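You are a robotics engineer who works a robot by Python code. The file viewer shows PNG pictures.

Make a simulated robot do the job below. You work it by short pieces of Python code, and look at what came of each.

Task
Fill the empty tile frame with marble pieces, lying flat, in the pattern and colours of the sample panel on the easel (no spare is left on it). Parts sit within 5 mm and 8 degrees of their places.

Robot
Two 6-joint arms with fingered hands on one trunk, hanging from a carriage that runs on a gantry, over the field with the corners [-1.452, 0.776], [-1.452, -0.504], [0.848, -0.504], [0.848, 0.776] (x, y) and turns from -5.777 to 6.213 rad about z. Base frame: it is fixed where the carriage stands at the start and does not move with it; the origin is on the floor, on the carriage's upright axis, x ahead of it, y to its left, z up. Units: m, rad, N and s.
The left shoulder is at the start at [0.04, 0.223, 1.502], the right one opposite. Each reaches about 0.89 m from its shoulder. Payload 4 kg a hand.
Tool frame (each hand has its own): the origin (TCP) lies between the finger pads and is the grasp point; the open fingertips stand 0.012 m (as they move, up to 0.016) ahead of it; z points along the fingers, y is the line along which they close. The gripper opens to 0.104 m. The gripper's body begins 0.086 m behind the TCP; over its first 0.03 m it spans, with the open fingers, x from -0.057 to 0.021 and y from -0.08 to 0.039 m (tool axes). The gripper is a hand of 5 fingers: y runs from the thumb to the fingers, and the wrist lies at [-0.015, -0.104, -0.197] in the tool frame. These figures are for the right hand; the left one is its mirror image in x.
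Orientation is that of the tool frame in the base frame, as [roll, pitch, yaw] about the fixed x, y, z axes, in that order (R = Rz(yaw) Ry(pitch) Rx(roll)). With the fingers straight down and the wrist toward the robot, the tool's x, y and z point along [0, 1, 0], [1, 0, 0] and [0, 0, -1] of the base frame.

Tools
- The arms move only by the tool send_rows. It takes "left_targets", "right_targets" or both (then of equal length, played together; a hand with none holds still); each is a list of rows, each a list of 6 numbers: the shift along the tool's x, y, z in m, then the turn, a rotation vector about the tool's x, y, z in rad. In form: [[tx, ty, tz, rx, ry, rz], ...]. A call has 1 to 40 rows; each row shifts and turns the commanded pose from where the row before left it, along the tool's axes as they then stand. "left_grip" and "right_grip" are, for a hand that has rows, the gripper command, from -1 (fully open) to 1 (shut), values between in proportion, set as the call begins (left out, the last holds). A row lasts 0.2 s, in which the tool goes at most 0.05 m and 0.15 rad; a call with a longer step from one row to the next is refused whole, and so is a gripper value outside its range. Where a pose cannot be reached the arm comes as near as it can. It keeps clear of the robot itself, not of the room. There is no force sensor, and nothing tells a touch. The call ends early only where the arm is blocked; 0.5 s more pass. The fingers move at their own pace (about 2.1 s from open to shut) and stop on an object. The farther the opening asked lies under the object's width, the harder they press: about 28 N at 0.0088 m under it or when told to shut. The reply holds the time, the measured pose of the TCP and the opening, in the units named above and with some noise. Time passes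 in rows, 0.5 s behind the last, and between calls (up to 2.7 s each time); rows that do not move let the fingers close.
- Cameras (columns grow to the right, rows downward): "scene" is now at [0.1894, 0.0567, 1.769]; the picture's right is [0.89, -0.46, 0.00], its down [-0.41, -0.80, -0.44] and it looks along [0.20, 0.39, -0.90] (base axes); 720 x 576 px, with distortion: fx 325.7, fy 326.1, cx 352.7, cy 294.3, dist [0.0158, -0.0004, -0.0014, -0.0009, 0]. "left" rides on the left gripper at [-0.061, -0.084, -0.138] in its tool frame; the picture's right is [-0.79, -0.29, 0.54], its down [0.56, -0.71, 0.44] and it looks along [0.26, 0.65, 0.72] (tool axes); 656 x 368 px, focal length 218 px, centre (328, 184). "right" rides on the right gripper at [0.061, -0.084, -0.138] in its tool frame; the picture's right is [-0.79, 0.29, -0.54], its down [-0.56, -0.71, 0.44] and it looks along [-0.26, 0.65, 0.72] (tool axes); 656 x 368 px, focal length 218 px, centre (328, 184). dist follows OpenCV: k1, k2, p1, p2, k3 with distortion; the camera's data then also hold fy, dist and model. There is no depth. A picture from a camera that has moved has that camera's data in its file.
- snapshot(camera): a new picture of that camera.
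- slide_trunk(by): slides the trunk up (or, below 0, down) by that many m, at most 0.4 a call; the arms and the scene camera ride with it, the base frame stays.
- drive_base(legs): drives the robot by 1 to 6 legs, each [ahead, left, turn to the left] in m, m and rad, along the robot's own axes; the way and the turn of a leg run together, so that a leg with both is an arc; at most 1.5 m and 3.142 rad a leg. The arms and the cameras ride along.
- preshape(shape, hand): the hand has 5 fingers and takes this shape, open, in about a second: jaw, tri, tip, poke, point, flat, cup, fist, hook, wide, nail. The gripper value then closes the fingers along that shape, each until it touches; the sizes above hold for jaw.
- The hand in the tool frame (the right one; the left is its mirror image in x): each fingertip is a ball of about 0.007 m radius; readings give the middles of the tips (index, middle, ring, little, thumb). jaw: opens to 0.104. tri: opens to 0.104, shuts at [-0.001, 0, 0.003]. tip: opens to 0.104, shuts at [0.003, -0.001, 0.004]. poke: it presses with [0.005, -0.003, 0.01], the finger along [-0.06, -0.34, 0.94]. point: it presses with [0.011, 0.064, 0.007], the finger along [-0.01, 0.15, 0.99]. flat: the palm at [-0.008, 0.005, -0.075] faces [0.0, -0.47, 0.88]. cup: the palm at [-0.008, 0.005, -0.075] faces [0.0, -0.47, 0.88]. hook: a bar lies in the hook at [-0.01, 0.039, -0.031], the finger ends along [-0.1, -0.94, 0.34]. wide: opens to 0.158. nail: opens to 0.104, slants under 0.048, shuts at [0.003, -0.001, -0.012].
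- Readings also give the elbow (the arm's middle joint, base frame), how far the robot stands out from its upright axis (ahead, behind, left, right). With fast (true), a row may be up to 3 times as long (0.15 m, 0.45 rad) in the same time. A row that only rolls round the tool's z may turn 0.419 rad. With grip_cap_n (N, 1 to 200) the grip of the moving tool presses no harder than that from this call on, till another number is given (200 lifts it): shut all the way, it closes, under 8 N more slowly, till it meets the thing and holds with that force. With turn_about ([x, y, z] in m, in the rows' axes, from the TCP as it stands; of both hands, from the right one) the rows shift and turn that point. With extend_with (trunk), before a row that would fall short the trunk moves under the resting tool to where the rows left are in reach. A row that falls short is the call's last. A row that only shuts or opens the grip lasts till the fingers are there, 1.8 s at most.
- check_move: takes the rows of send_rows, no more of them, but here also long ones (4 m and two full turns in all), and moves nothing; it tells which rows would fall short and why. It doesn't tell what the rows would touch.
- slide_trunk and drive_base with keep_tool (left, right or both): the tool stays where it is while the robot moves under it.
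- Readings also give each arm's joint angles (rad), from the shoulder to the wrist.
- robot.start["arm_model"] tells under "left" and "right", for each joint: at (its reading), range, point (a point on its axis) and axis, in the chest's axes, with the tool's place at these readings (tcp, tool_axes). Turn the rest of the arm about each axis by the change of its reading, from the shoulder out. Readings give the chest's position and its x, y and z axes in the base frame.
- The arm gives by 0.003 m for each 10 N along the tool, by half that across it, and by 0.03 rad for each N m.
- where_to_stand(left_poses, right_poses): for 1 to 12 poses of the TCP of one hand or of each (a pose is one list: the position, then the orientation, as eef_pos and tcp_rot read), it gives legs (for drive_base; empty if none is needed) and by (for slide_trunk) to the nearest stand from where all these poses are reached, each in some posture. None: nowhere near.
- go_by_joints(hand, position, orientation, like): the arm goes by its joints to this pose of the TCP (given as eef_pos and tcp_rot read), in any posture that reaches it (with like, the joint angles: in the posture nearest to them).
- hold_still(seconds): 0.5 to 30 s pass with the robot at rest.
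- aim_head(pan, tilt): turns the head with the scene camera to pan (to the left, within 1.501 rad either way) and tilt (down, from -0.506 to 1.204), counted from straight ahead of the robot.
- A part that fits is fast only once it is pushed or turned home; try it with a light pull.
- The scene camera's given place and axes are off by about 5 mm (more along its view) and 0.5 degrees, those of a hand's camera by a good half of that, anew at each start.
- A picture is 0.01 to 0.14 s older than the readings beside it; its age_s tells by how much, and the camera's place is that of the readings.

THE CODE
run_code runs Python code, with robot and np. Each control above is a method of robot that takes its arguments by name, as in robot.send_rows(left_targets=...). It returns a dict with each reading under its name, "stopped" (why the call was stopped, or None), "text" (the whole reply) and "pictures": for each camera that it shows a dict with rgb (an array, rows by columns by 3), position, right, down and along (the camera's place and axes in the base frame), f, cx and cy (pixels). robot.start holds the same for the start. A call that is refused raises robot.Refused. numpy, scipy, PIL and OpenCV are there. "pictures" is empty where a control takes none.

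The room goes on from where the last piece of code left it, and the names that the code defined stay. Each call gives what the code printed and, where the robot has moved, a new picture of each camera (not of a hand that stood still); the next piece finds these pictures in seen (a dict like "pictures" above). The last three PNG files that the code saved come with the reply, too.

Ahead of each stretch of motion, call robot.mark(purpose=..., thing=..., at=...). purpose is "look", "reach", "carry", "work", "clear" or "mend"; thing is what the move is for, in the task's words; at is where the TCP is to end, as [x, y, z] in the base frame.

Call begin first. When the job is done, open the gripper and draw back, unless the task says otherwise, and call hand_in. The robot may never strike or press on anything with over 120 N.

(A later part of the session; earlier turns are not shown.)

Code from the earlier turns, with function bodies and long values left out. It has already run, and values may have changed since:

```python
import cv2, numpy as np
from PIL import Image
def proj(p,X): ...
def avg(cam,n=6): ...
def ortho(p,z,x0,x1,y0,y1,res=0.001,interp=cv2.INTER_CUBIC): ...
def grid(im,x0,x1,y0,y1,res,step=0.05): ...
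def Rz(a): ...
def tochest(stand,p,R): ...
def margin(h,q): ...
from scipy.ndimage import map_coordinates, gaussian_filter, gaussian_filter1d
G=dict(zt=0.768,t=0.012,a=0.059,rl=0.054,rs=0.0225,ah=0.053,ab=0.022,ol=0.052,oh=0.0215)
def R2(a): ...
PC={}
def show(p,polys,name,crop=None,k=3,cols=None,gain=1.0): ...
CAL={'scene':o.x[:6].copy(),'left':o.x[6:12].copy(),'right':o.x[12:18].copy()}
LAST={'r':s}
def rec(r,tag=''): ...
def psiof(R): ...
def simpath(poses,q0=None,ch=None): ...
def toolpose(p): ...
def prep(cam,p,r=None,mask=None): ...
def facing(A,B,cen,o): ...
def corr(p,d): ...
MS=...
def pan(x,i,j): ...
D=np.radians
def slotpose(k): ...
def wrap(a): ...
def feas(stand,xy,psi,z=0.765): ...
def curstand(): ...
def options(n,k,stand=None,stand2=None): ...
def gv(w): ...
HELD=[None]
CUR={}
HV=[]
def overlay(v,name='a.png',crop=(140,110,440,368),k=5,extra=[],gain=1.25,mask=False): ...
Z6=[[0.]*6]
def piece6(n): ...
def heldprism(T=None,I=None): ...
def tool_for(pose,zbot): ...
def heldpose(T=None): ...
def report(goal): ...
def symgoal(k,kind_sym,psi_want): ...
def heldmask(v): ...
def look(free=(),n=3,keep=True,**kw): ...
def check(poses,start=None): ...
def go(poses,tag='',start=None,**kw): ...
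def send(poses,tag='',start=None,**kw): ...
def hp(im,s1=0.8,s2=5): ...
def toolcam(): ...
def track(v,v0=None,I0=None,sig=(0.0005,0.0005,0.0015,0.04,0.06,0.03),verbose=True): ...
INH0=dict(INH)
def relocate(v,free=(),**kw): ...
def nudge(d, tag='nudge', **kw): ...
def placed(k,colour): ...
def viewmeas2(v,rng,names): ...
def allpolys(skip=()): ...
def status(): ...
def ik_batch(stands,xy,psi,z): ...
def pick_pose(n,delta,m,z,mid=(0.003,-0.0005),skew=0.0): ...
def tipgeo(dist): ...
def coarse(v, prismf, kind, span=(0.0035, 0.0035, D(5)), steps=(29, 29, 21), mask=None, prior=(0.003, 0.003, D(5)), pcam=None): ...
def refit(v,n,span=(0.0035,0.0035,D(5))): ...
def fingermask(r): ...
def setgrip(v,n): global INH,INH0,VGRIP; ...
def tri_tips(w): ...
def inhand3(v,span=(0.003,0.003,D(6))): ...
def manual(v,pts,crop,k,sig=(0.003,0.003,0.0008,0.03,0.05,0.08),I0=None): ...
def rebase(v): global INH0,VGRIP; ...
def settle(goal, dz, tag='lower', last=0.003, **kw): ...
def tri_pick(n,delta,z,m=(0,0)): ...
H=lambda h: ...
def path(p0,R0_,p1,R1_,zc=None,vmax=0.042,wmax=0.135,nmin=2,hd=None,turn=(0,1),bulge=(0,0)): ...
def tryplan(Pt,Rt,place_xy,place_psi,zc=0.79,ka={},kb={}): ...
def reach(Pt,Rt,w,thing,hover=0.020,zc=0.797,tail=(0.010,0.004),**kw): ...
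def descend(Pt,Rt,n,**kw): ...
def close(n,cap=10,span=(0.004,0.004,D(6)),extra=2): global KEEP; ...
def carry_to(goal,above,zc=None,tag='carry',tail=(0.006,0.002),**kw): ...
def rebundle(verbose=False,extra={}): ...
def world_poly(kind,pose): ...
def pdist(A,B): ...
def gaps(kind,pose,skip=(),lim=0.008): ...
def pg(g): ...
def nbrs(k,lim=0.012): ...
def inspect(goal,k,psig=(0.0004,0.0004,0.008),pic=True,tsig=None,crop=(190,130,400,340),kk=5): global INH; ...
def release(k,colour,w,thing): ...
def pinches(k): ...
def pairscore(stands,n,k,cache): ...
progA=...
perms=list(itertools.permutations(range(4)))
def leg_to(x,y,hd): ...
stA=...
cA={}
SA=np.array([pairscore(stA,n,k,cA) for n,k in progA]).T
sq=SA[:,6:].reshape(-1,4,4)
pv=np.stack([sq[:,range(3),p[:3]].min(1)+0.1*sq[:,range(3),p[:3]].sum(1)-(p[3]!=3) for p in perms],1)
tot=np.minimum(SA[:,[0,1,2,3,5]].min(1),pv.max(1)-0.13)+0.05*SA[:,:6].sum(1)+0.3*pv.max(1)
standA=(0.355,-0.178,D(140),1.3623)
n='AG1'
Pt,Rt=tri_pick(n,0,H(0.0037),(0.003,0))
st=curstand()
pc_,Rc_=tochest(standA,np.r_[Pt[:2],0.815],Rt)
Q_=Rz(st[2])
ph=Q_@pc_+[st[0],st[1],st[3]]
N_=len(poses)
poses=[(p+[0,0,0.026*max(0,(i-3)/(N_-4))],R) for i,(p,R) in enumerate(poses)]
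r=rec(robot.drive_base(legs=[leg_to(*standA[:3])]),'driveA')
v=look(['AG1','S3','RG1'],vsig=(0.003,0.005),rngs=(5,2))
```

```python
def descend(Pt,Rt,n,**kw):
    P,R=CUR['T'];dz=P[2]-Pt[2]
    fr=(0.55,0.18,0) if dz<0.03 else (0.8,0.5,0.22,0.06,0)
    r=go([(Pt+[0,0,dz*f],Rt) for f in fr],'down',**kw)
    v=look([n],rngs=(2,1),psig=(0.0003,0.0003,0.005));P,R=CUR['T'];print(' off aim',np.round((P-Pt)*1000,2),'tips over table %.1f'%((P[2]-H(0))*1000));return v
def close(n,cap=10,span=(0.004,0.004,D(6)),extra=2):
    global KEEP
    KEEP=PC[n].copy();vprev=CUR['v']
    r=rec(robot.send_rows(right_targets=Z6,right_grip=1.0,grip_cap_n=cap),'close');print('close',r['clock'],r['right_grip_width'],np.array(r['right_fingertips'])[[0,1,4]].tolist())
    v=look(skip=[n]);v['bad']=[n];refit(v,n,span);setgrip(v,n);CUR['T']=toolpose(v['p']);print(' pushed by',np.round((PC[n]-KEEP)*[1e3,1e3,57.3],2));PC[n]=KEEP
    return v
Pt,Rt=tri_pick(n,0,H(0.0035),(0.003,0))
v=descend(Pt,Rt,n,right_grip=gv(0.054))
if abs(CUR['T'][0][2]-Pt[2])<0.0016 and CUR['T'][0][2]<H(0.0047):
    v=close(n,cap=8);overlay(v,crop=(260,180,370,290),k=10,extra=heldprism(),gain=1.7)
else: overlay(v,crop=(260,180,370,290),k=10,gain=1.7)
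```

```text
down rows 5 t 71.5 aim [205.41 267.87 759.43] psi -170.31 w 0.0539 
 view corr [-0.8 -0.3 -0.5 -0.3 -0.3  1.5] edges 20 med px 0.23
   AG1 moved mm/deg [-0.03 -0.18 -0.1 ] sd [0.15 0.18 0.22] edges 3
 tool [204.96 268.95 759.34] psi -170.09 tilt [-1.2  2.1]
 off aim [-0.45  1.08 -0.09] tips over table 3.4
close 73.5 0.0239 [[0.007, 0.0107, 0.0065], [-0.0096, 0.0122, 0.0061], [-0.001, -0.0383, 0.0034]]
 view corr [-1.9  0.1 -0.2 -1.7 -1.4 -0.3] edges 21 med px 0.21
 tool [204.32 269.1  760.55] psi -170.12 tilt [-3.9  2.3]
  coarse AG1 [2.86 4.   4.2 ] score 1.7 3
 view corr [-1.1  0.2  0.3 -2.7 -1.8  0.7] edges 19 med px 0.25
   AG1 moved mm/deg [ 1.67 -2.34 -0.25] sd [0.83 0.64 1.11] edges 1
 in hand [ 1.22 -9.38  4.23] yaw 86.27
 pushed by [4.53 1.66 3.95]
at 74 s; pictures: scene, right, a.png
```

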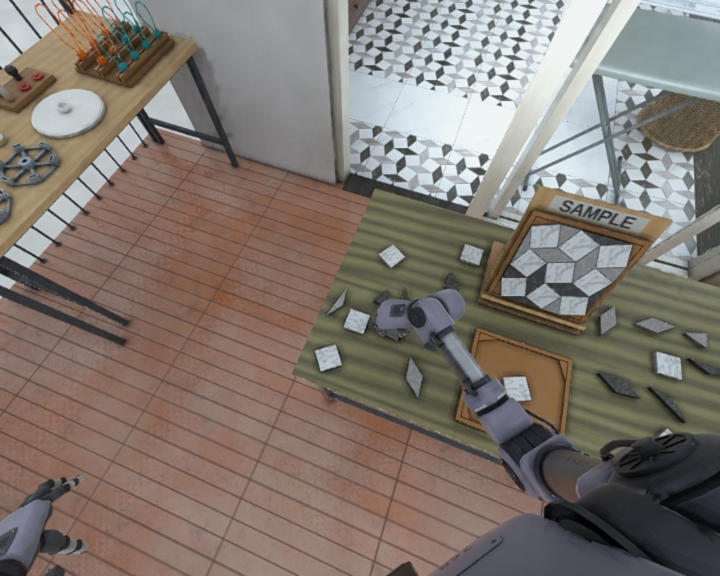

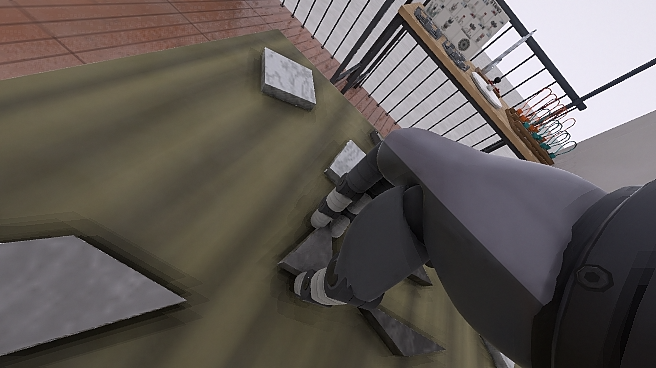

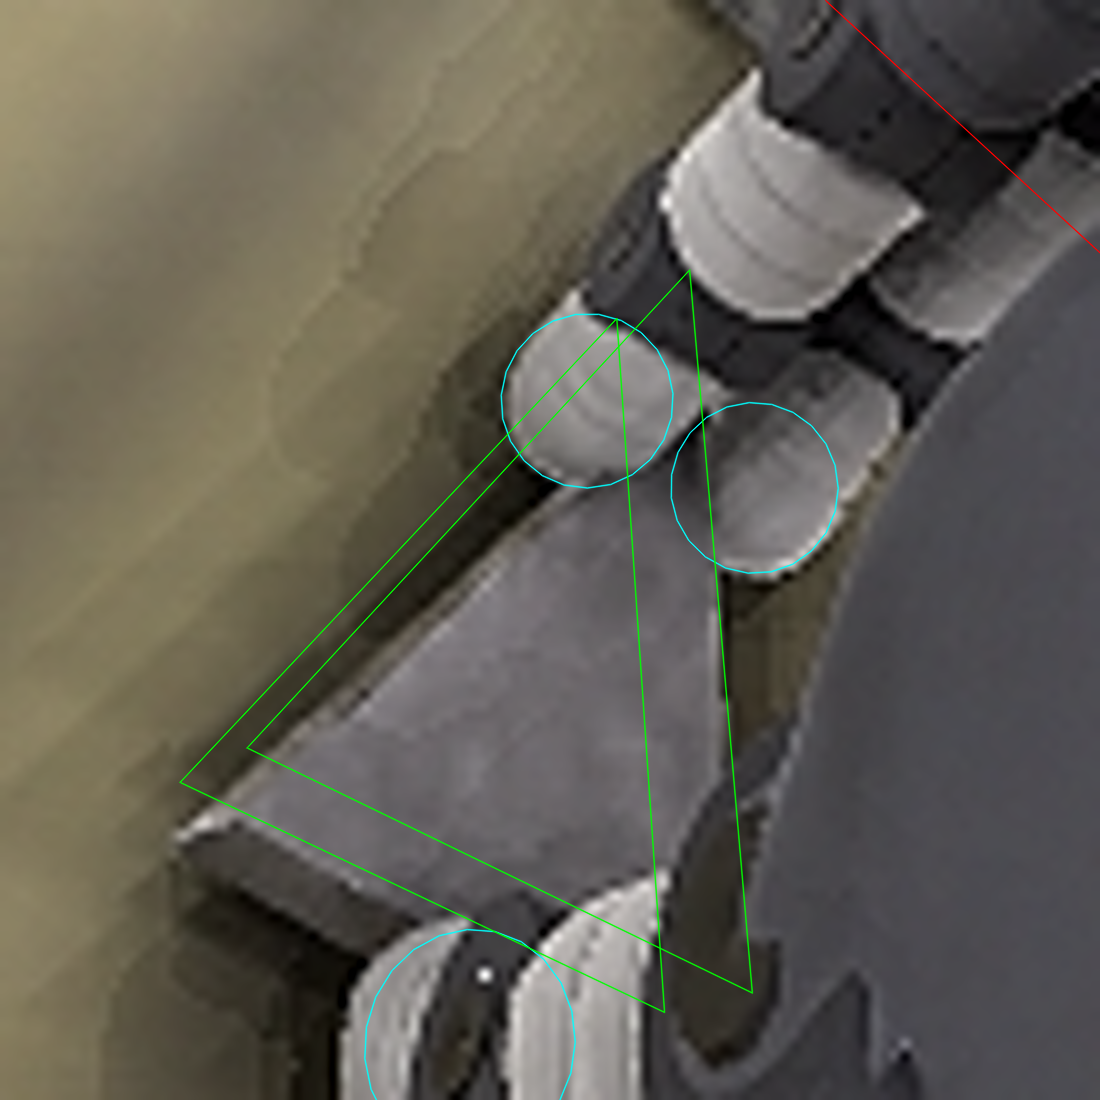

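```python
HELD[0]=None;CUR['T']=relocate(v,skip=[n])
PC[n]=KEEP+np.r_[-0.0115*np.array([np.cos(KEEP[2]),np.sin(KEEP[2])]),0];v['held']=None
refit(v,n,(0.004,0.004,D(6)));setgrip(v,n);CUR['T']=toolpose(v['p']);PC[n]=KEEP
overlay(v,'b.png',crop=(260,180,370,290),k=10,extra=heldprism(),gain=1.7)
goal=slotpose('At')
robot.mark(purpose='carry',thing='grey pointed triangle marble piece',at=[*map(float,goal[:2]),0.77])
P,R=CUR['T']
r=go([(P+[0,0,0.004],R),(P+[0,0,0.012],R)],'lift');print(np.array(r['right_fingertips'])[[0,1,4]])
v=look();INH=track(v,sig=(0.001,0.002,0.001,0.04,0.06,0.03));overlay(v,crop=(260,180,370,290),k=10,extra=heldprism(),gain=1.7)
```

```text
view corr [-1.9  0.1 -0.2 -1.7 -1.4 -0.3] edges 21 med px 0.21
  coarse AG1 [-0.57  1.43 -1.2 ] score 6.7 4
 view corr [-1.5  0.1  0.1 -2.3 -1.3  0.2] edges 19 med px 0.21
   AG1 moved mm/deg [0.02 0.07 0.23] sd [0.97 0.32 0.47] edges 1
 in hand [  0.18 -15.67   4.24] yaw 91.21
lift rows 2 t 74.6 aim [204.01 269.46 772.52] psi -170.16 w 0.0231 
[[ 0.0063  0.0099  0.006 ]
 [-0.0094  0.0093  0.0048]
 [-0.0005 -0.04    0.0028]]
 view corr [-1.2 -0.3 -0.1  0.4 -1.2 -0.1] edges 22 med px 0.16
 tool [205.77 267.92 771.5 ] psi -170.12 tilt [0.9 2.7]
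 slip [-0.59 -1.12  0.69  0.04 -0.7   1.6 ] sd [0.29 0.3  0.66 1.02 1.35 0.41] rms 0.42 n 933 px shift [-0.34  1.88]
at 75 s; pictures: scene, right, b.png, a.png
```

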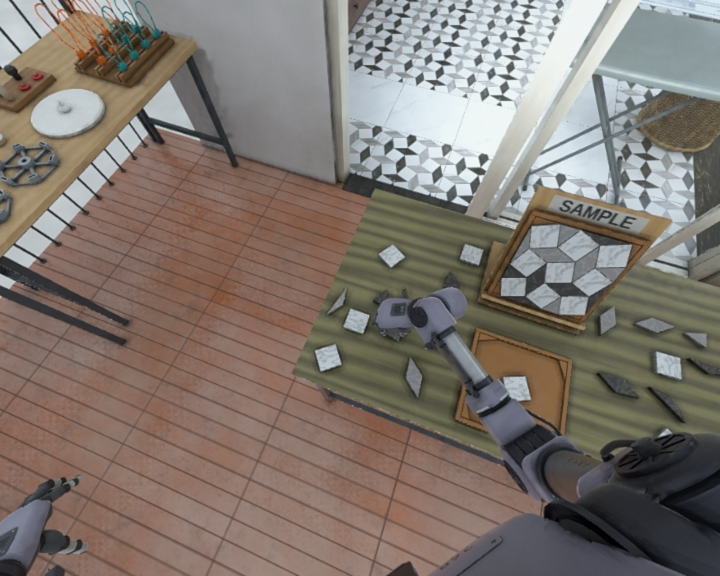

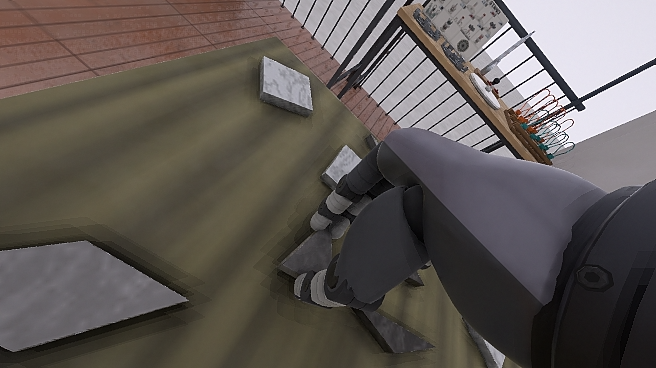

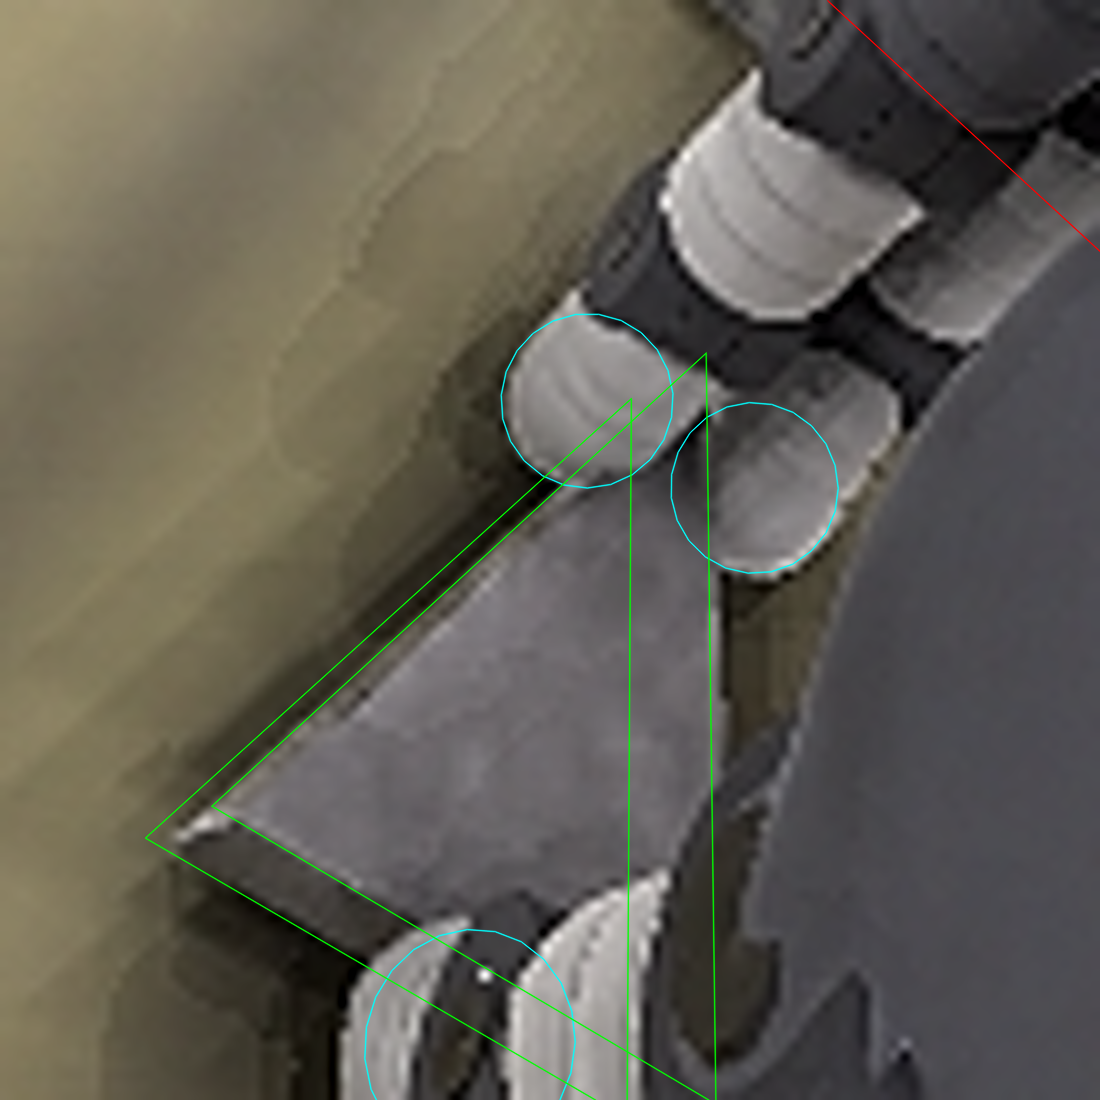

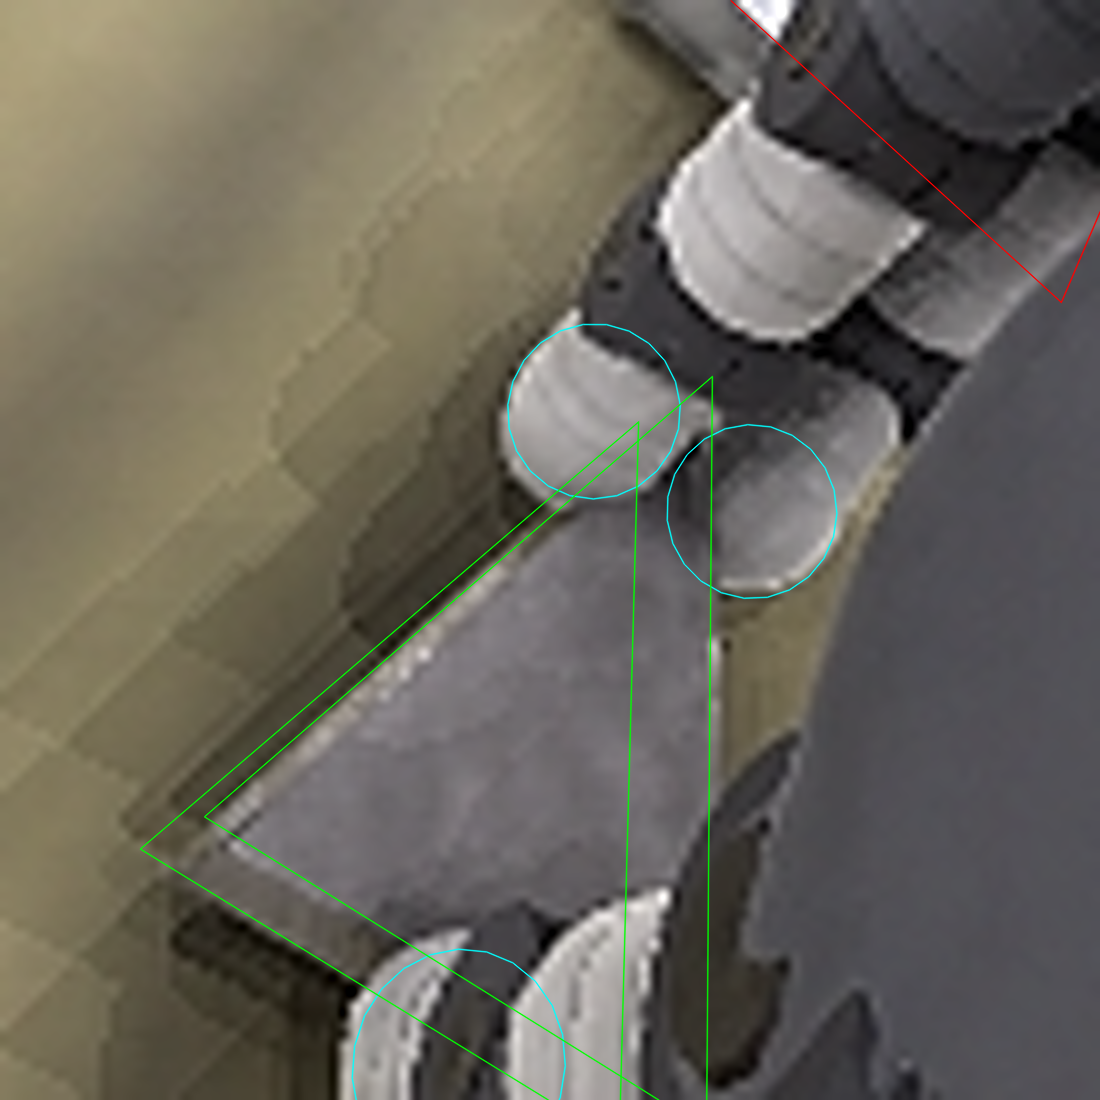

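```python
INH=dict(p=INH['p']+[-0.001,0,0],R=INH0['R'])
r=carry_to(goal+[0,-0.003,0],0.012);print(np.array(r['right_fingertips'])[[0,1,4]])
v=look();report(goal);overlay(v,crop=(260,190,370,300),k=10,extra=heldprism(),gain=1.7);show(v['p'],[],'b.png',(260,190,370,300),10,gain=1.8)
```

```text
sim margin 0.30 q5 [-1.7 -1.2] max step 0.14
carry rows 16 t 78.3 aim [525.16 321.79 780.5 ] psi -88.78 w 0.0 
[[ 0.0062  0.0044  0.0043]
 [-0.01    0.0013  0.0022]
 [ 0.0001 -0.0042  0.0022]]
 view corr [ 1.7 -0.9  0.2 -1.7 -2.4 -0.1] edges 32 med px 0.16
 tool [524.67 320.2  779.1 ] psi -88.98 tilt [-4.2 -2.3]
 held piece off goal mm/deg [-0.44 -4.59 -0.2 ] above floor 10.6 tilt deg [ 0.08 -0.05]
at 78 s; pictures: scene, right, a.png, b.png
```

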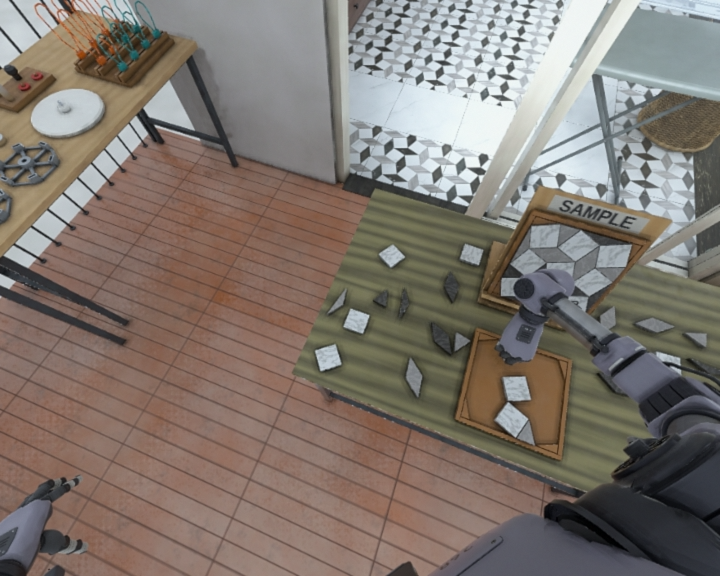

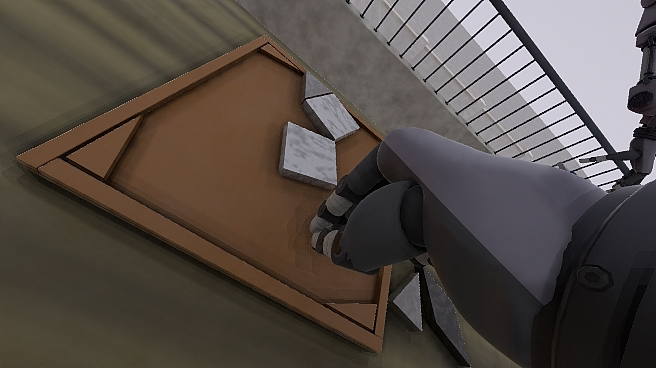

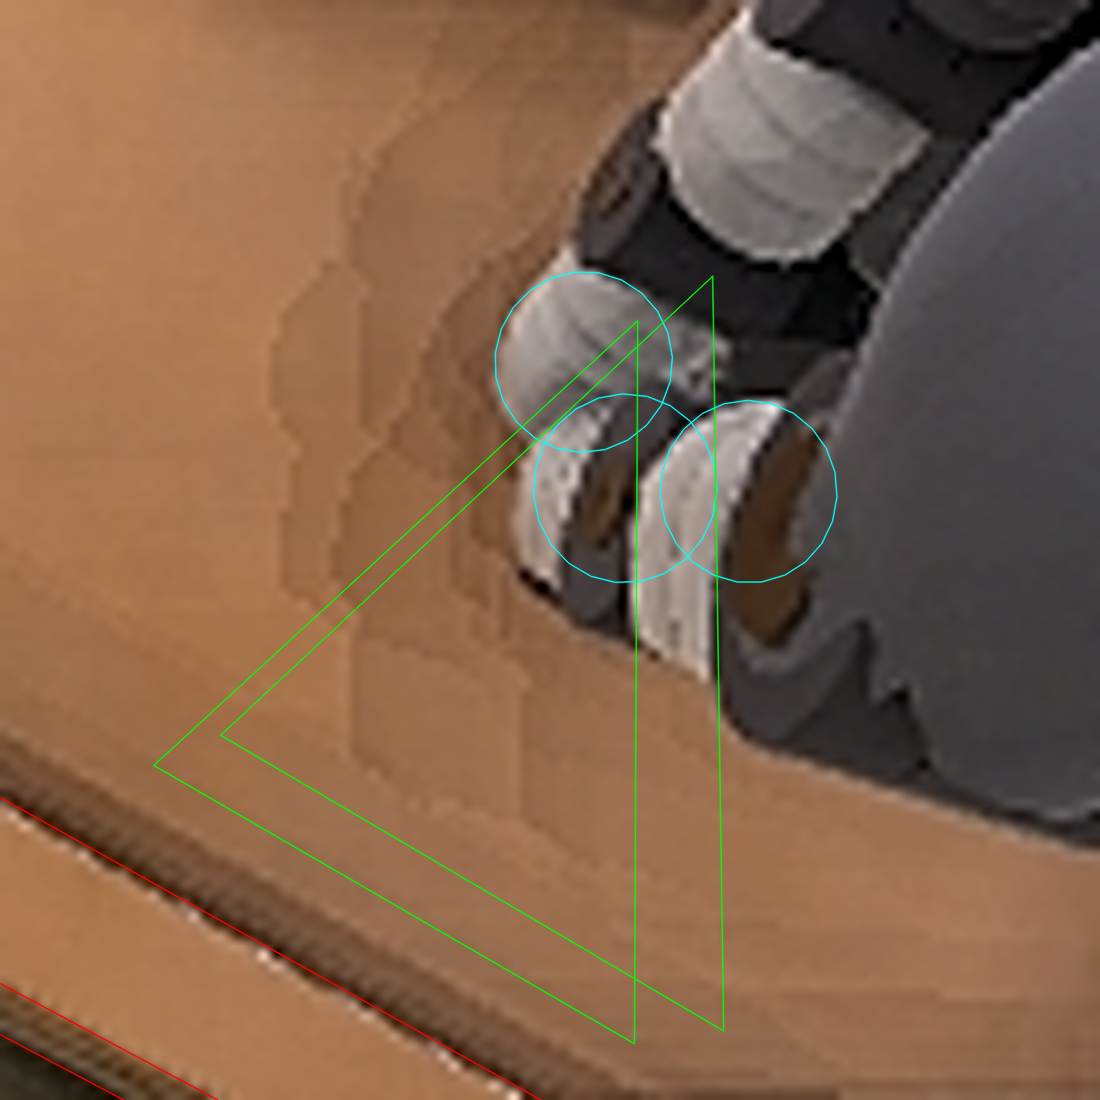

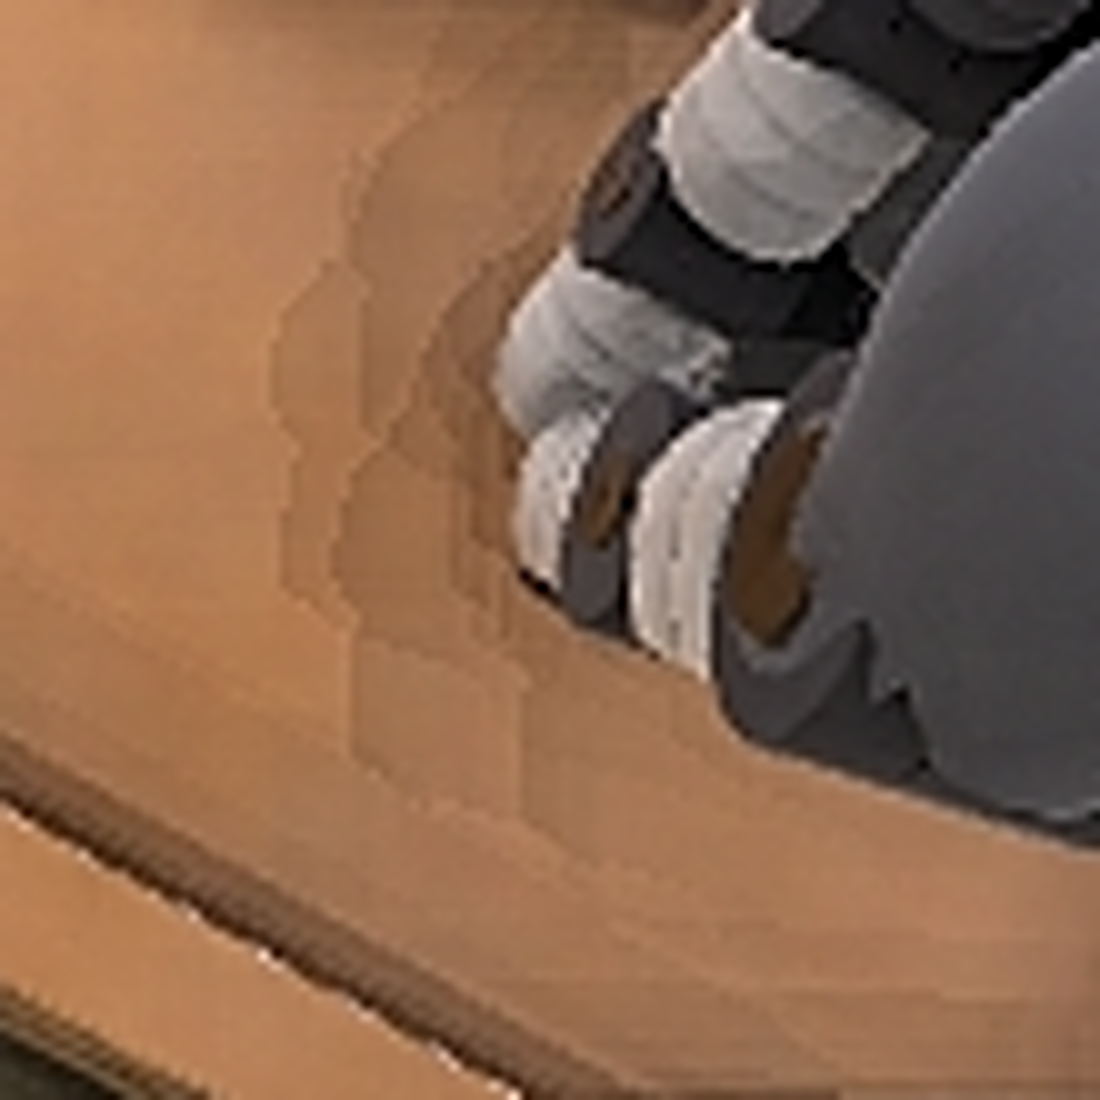

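```python
HELD[0]=None;v['held']=None;v['mask']=v['fmask']
for vv in HV: vv['bad']=list(vv.get('bad',[]))+['AG1']
for ms in MS: ms[:]=[m for m in ms if m[0]!='AG1']
Sv=prep('scene',avg('scene',6),LAST['r']);Sc=corr(Sv['p'],CAL['scene'])
b=(0.27,0.50,0.22,0.42);im=ortho(Sc,G['zt']+G['t'],*b,res=0.00025)
for n_ in ('RD2',):
    V=world_poly('R',PC[n_]);cv2.polylines(im,[np.round(np.c_[(V[:,0]-b[0])/0.00025,(b[3]-V[:,1])/0.00025]).astype(np.int32)],True,(255,0,0),1)
Image.fromarray(grid(im,*b,0.00025,0.02)).save('a.png')
overlay(v,'b.png',crop=(350,240,490,368),k=8,gain=2.0)
```

```text
scene pos sd [0. 0. 0.] along sd [0. 0. 0.] t None
at 78 s; pictures: a.png, b.png
```

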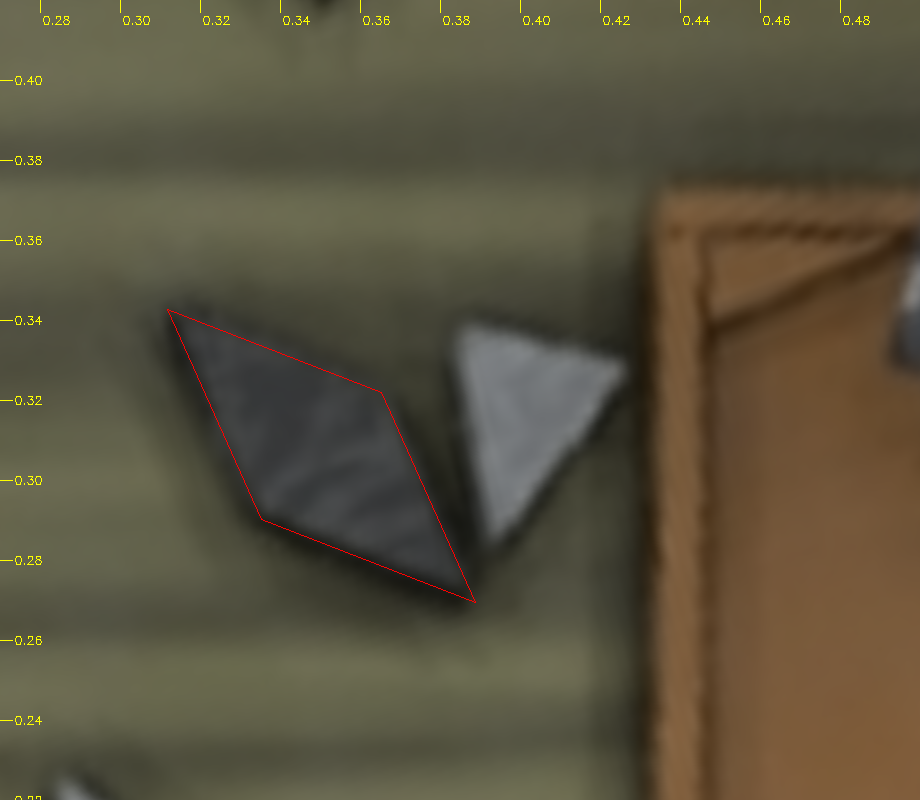

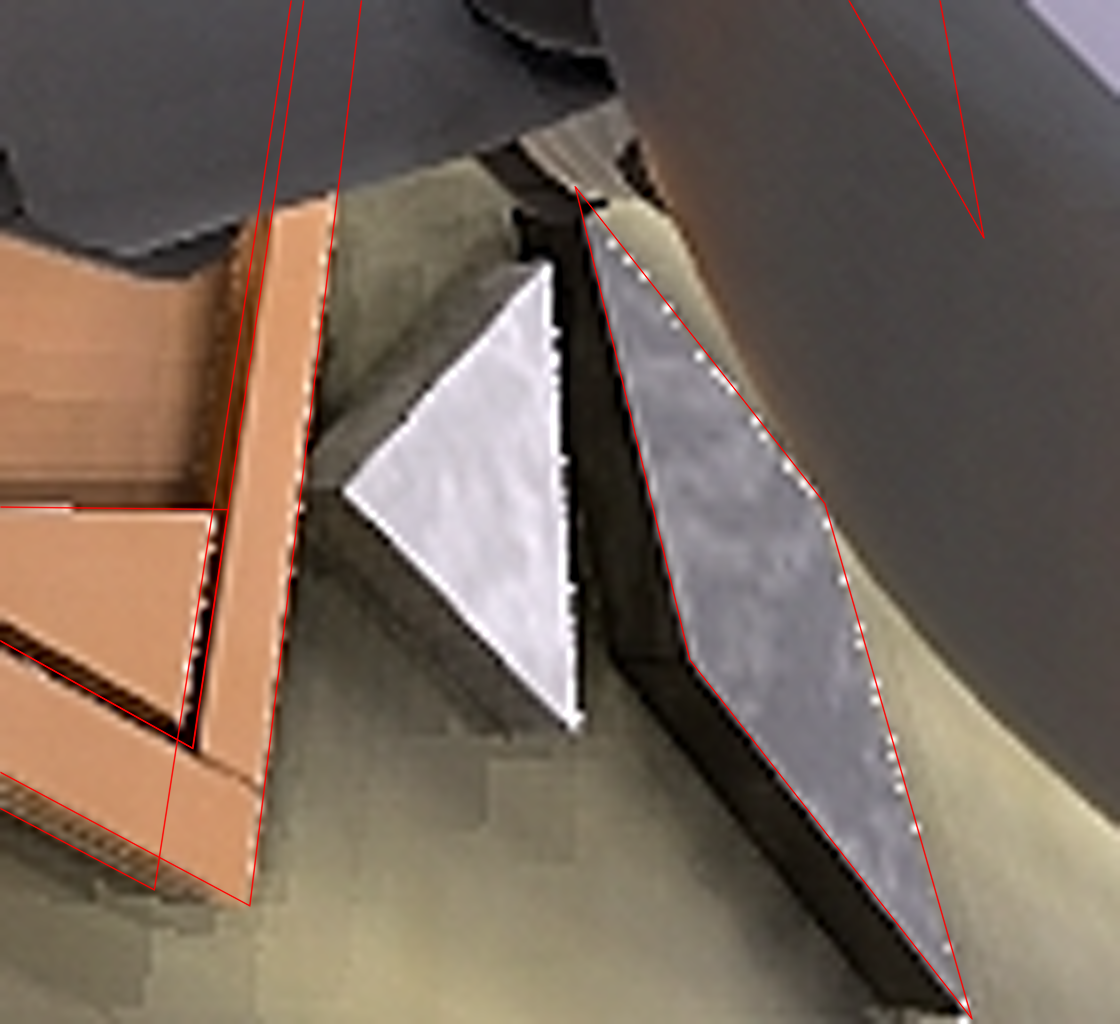

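```python
def coarse(v,prismf,kind,span=(0.0035,0.0035,D(5)),steps=(29,29,21),mask=None,prior=(0.003,0.003,D(5)),pcam=None):
    pc=pcam or corr(v['p'],CAL['right']);top,bot=prismf(np.zeros(3));cen=top.mean(0);N=len(top);mask=v['mask'] if mask is None else mask
    if 'feat' not in v:
        im=np.log(np.asarray(v['p']['rgb'],np.float32)+12);v['feat']=[im.mean(2),3*((im[...,0]+im[...,1])/2-im[...,2])]
    eps=np.diag([1e-4,1e-4,1e-3]);pert=[prismf(e) for e in eps]
    grid_=np.stack(np.meshgrid(*[np.linspace(-a,a,n) for a,n in zip(span,steps)],indexing='ij'),-1).reshape(-1,3);S=np.zeros(len(grid_));d=np.arange(-14,14.01,0.25);ne=0
    for w in (0,1):
        for i in range(N):
            j=(i+1)%N;f=facing(top[i],top[j],cen,pc['position'])
            if w==1 and f<0.06: continue
            u=np.linspace(0.06,0.92,40)[:,None];E=lambda PB:proj(pc,PB[w][i]+u*(PB[w][j]-PB[w][i]))
            uv=E((top,bot));t=uv[-1]-uv[0];t/=np.linalg.norm(t);nr=np.array([t[1],-t[0]]);ii=np.round(uv).astype(int)
            if (uv.mean(0)-proj(pc,(top,bot)[w].mean(0))[0])@nr<0:nr=-nr
            ok=(ii[:,0]>2)&(ii[:,0]<653)&(ii[:,1]>2)&(ii[:,1]<365);ok[ok]=~mask[ii[ok,1],ii[ok,0]]
            if ok.sum()<4: continue
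            J=np.array([(E(pb)-uv)@nr/e for pb,e in zip(pert,np.diag(eps))]).T[ok];Sx=uv[ok][:,None]+d[None,:,None]*nr
            idx=np.clip(np.round((grid_@J.T-d[0])/0.25).astype(int),0,len(d)-1);rows=np.arange(ok.sum())[None]
            g=[(gaussian_filter1d(map_coordinates(F,[Sx[...,1],Sx[...,0]],order=1,mode='nearest'),2.0,axis=1,order=1)*4)[rows,idx].mean(1) for F in v['feat']]
            g[1]=np.maximum(g[1],0);wt=(ok.sum()/40)**0.3
            if w==0 and f>=0.06: S+=wt*(0.5*np.log1p(np.maximum(-g[0],0)/0.03)+0.7*np.log1p(g[1]/0.04))
            elif w==0: S+=wt*np.log1p(np.hypot(g[0] if kind[1]=='D' else np.minimum(g[0],0),g[1])/0.03)
            else: S+=wt*np.log1p(np.hypot(g[0] if kind[1]=='D' else np.minimum(g[0],0),0.5*g[1])/0.03)
            ne+=1
    S-=0.15*((grid_/prior)**2).sum(1);k=S.argmax();return grid_[k],S[k],ne
n='AG1';W=np.array([(0.384,0.3395),(0.4265,0.3295),(0.392,0.282)]);c=W.mean(0);PC[n]=np.r_[c,np.arctan2(*(W[2]-c)[::-1])]
CUR['T']=relocate(v,skip=[n]);refit(v,n,(0.004,0.004,D(6)));CUR['T']=toolpose(v['p']);print(PC[n],np.degrees(PC[n][2]))
Pt,Rt=tri_pick(n,236,H(0.0022),(-0.0039,-0.001));print(np.degrees(psiof(Rt)))
Q=tryplan(Pt,Rt,slotpose('At'),D(146));print(np.round(Q[:,4:].T,2))
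tips=tri_tips(0.043)@Rt.T+Pt;print(tips,[pdist(np.array([t[:2]+0.007*np.array([np.cos(a),np.sin(a)]) for a in np.linspace(0,6.28,12,endpoint=False)]),world_poly('R',PC['RD2'])) for t in tips])
```

```text
view corr [ 1.7 -0.9  0.2 -1.7 -2.4 -0.1] edges 32 med px 0.16
  coarse AG1 [ 0.86 -1.14  0.  ] score 11.1 5
 view corr [ 1.5 -0.7  0.1 -1.3 -1.7 -0.2] edges 32 med px 0.14
   AG1 moved mm/deg [-0.02 -0.02 -0.26] sd [0.19 0.17 0.36] edges 3
[ 0.4017  0.3158 -1.8226] -104.42846796914033
131.5715320308597
 rows 22 8 margin 0.32 0.21 err 0.0000 q5 [-1.69 -0.09] step 0.28 pick q [-0.58  0.43  0.    1.77  0.12 -0.56  0.42]
[[ 1.31  1.39  1.46  1.53  1.59  1.65  1.7   1.73  1.75  1.74  1.69  1.58  1.4   1.17  0.92  0.69  0.48  0.3   0.15  0.11  0.11  0.12  0.11  0.11
   0.13  0.19  0.22  0.29  0.53  0.61]
 [-1.69 -1.63 -1.55 -1.46 -1.36 -1.26 -1.14 -1.03 -0.9  -0.78 -0.67 -0.56 -0.48 -0.44 -0.44 -0.46 -0.49 -0.54 -0.61 -0.61 -0.58 -0.56 -0.58 -0.6
  -0.57 -0.41 -0.24 -0.09 -0.13 -0.15]
 [-2.37 -2.28 -2.18 -2.08 -1.99 -1.9  -1.8  -1.7  -1.59 -1.46 -1.31 -1.12 -0.88 -0.61 -0.34 -0.1   0.12  0.31  0.47  0.48  0.44  0.42  0.44  0.48
   0.51  0.54  0.57  0.53  0.25  0.16]]
[[0.3763 0.3354 0.7541]
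 [0.3899 0.3475 0.7541]
 [0.4204 0.2983 0.7551]] [np.float64(0.010473299202430675), np.float64(0.02864683664734954), np.float64(0.033563798734562576)]
at 78 s; pictures: none, as the robot has not moved
```

```python
def reach(Pt,Rt,w,thing,hover=0.020,zc=0.797,tail=(0.010,0.004),purpose='reach',**kw):
    P,R=CUR['T'];ph=Pt+[0,0,hover];zc=max(zc,P[2],ph[2]+tail[0])
    poses=path(P,R,ph+[0,0,tail[0]],Rt,zc=zc,**kw)+[(ph+[0,0,d],Rt) for d in tail[1:]]+[(ph,Rt)]
    Q,E=simpath(poses);print(' sim margin %.2f'%min(margin('right',q) for q in Q),'q5',np.round([Q[:,5].min(),Q[:,5].max()],2),'max step %.2f'%np.abs(np.diff(Q,axis=0)).max())
    c=check(poses)
    if not c['text'].startswith('every row is in reach'): raise RuntimeError(c['text'])
    robot.mark(purpose=purpose,thing=thing,at=[float(x) for x in Pt])
    return go(poses,'reach',right_grip=gv(w))
Pt,Rt=tri_pick(n,238,H(0.0022),(-0.0036,-0.001))
r=reach(Pt,Rt,0.043,'grey pointed triangle marble piece',zc=0.79,purpose='mend')
v=look([n],rngs=(2,1),psig=(0.001,0.001,0.02));overlay(v,'b.png',crop=(230,160,390,320),k=6,gain=1.5)
Pt,Rt=tri_pick(n,238,H(0.0022),(-0.0036,-0.001))
v=descend(Pt,Rt,n);overlay(v,crop=(260,180,370,290),k=10,gain=1.7)
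```

```text
sim margin 0.32 q5 [-1.69 -0.45] max step 0.26
reach rows 22 t 83.0 aim [401.11 319.65 778.13] psi 133.57 w 0.0409 
 view corr [ 0.4  0.2 -0.4 -1.7  2.  -1.2] edges 33 med px 0.15
   AG1 moved mm/deg [ 0.16 -0.62 -0.06] sd [0.12 0.17 0.34] edges 3
 tool [402.89 320.97 778.46] psi 133.37 tilt [-0.4 -3. ]
down rows 3 t 84.1 aim [401.27 319.03 758.13] psi 133.51 w 0.0409 
 view corr [-0.1 -1.3  0.6 -0.   1.1 -1.3] edges 30 med px 0.14
   AG1 moved mm/deg [-0.05  0.11  0.05] sd [0.11 0.15 0.22] edges 3
 tool [401.52 318.96 759.3 ] psi 133.44 tilt [-0.8 -3.5]
 off aim [ 0.25 -0.07  1.17] tips over table 3.4
at 84 s; pictures: scene, right, b.png, a.png
```

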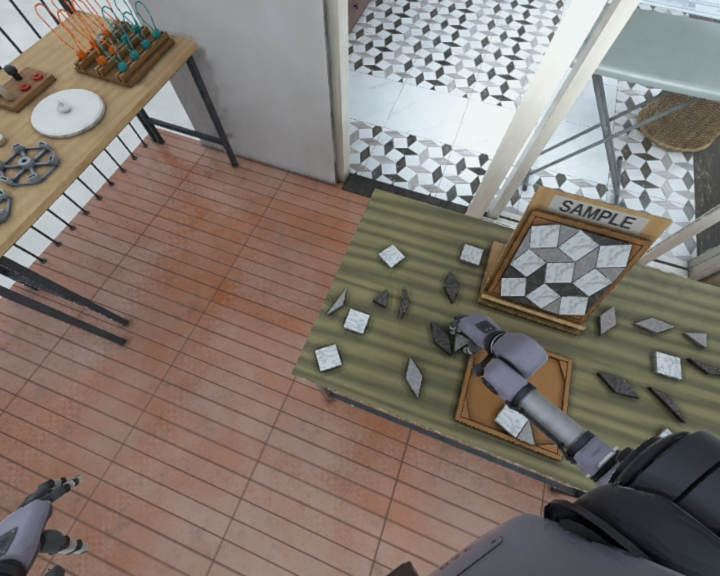

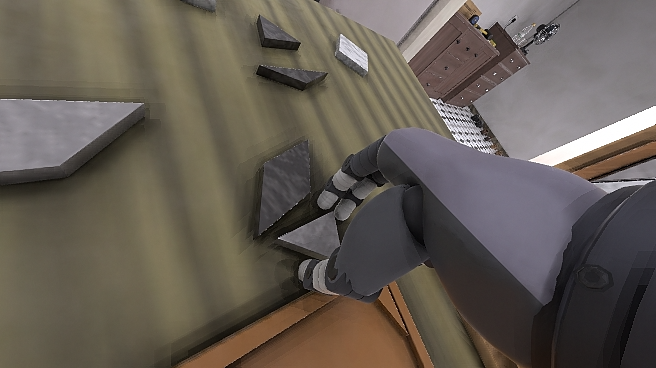

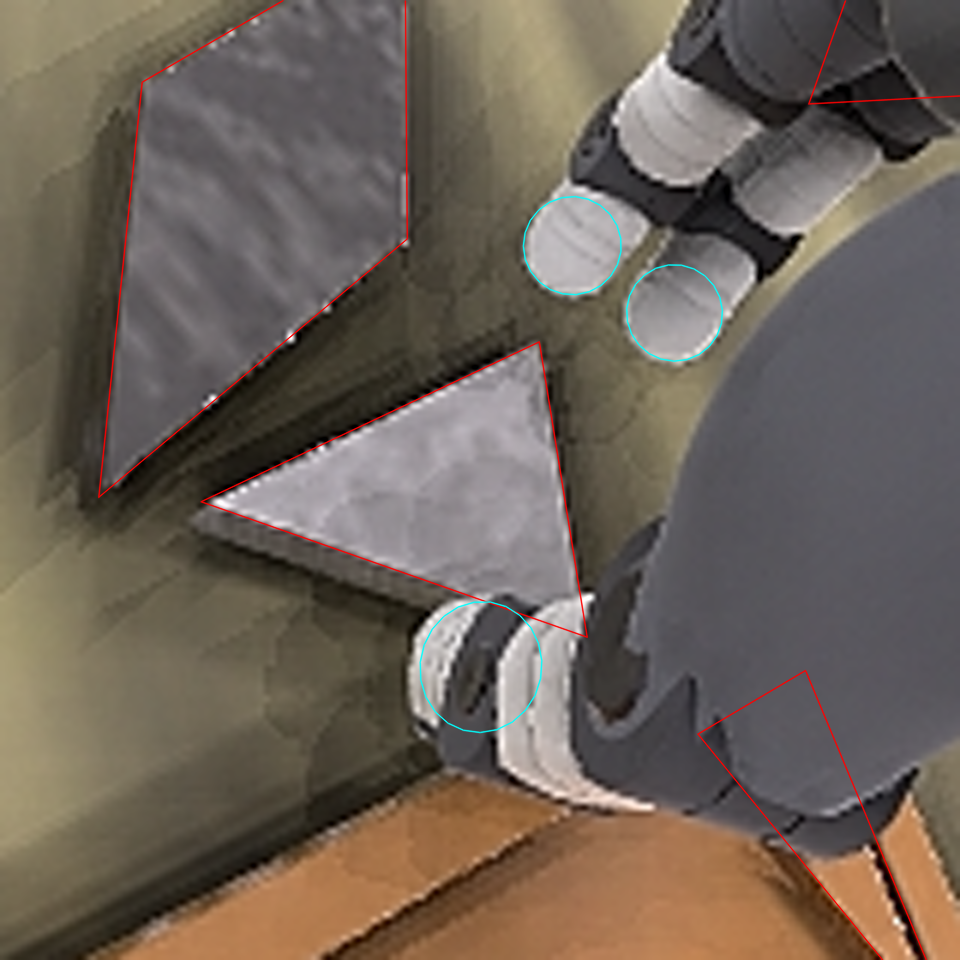

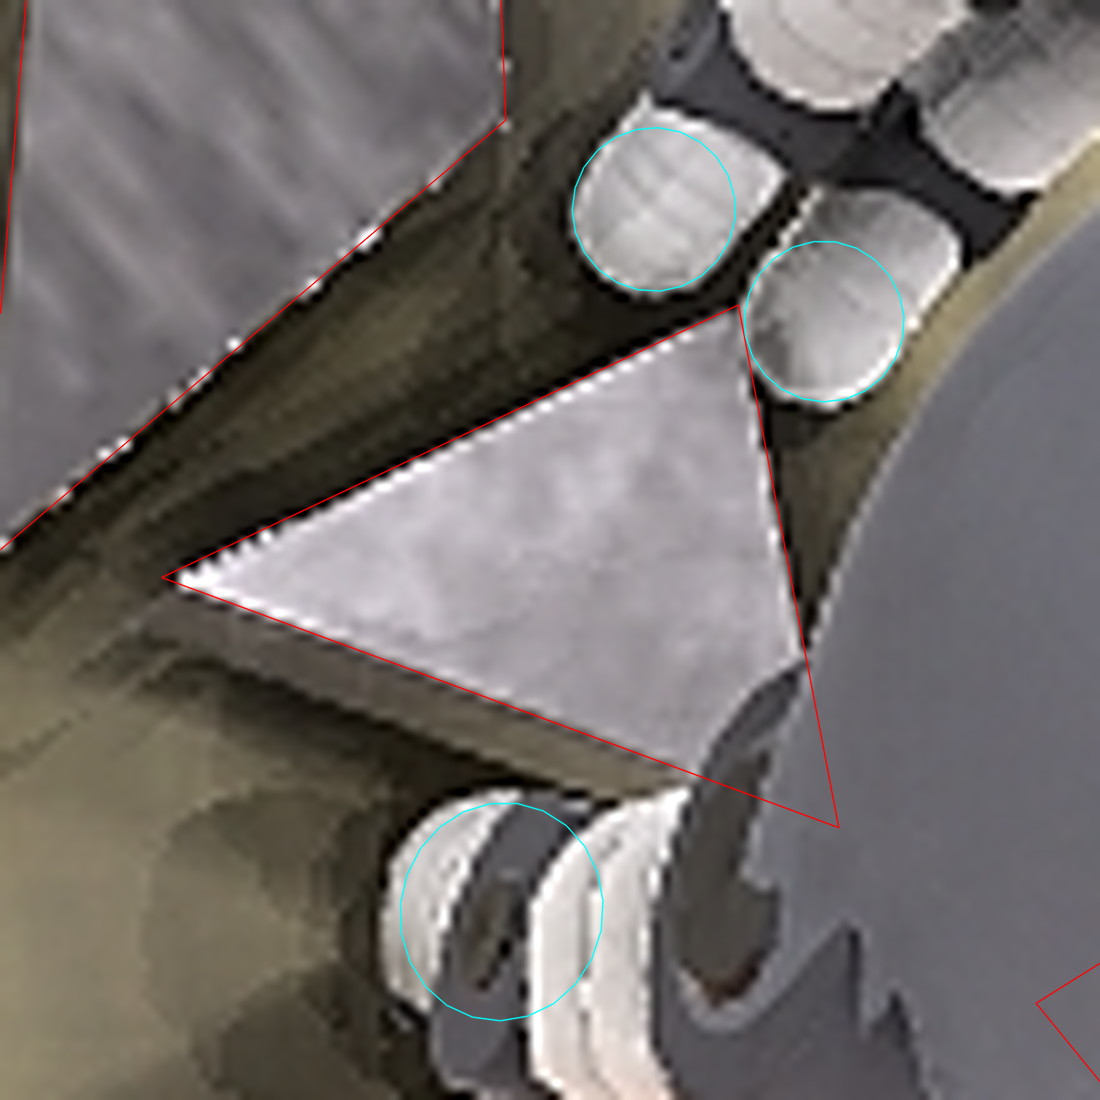

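```python
def close(n,cap=10,w=None,span=(0.004,0.004,D(6)),sink=0.0):
    global KEEP
    KEEP=PC[n].copy()
    if sink: r=rec(robot.send_rows(right_targets=[[0,0,float(sink),0,0,0]]),'sink')
    r=rec(robot.send_rows(right_targets=Z6,right_grip=1.0 if w is None else gv(w),grip_cap_n=cap),'close');print('close',r['clock'],r['right_grip_width'],np.array(r['right_fingertips'])[[0,1,4]].tolist())
    v=look(skip=[n]);v['bad']=[n];refit(v,n,span);setgrip(v,n);CUR['T']=toolpose(v['p']);print(' pushed by',np.round((PC[n]-KEEP)*[1e3,1e3,57.3],2));PC[n]=KEEP
    return v
v=close(n,cap=8,w=0.027,sink=0.0012);overlay(v,crop=(260,180,370,290),k=10,extra=heldprism(),gain=1.7)
```

```text
close 85.9 0.0309 [[0.007, 0.0216, 0.0045], [-0.0096, 0.0231, 0.0027], [-0.0002, -0.0187, 0.0018]]
 view corr [-1.1 -0.4  0.2 -0.5 -0.9 -0. ] edges 26 med px 0.13
 tool [402.14 319.14 757.84] psi 133.46 tilt [-0.7 -3.8]
  coarse AG1 [-1.14  2.   -2.4 ] score 8.9 4
 view corr [-1.1 -0.5  0.1 -0.7 -0.8  0. ] edges 26 med px 0.15
   AG1 moved mm/deg [-0.01  0.46  0.64] sd [0.18 0.22 0.46] edges 3
 in hand [2.04 0.12 1.7 ] yaw -30.34
 pushed by [-1.15  2.46 -1.77]
at 86 s; pictures: scene, right, a.png
```

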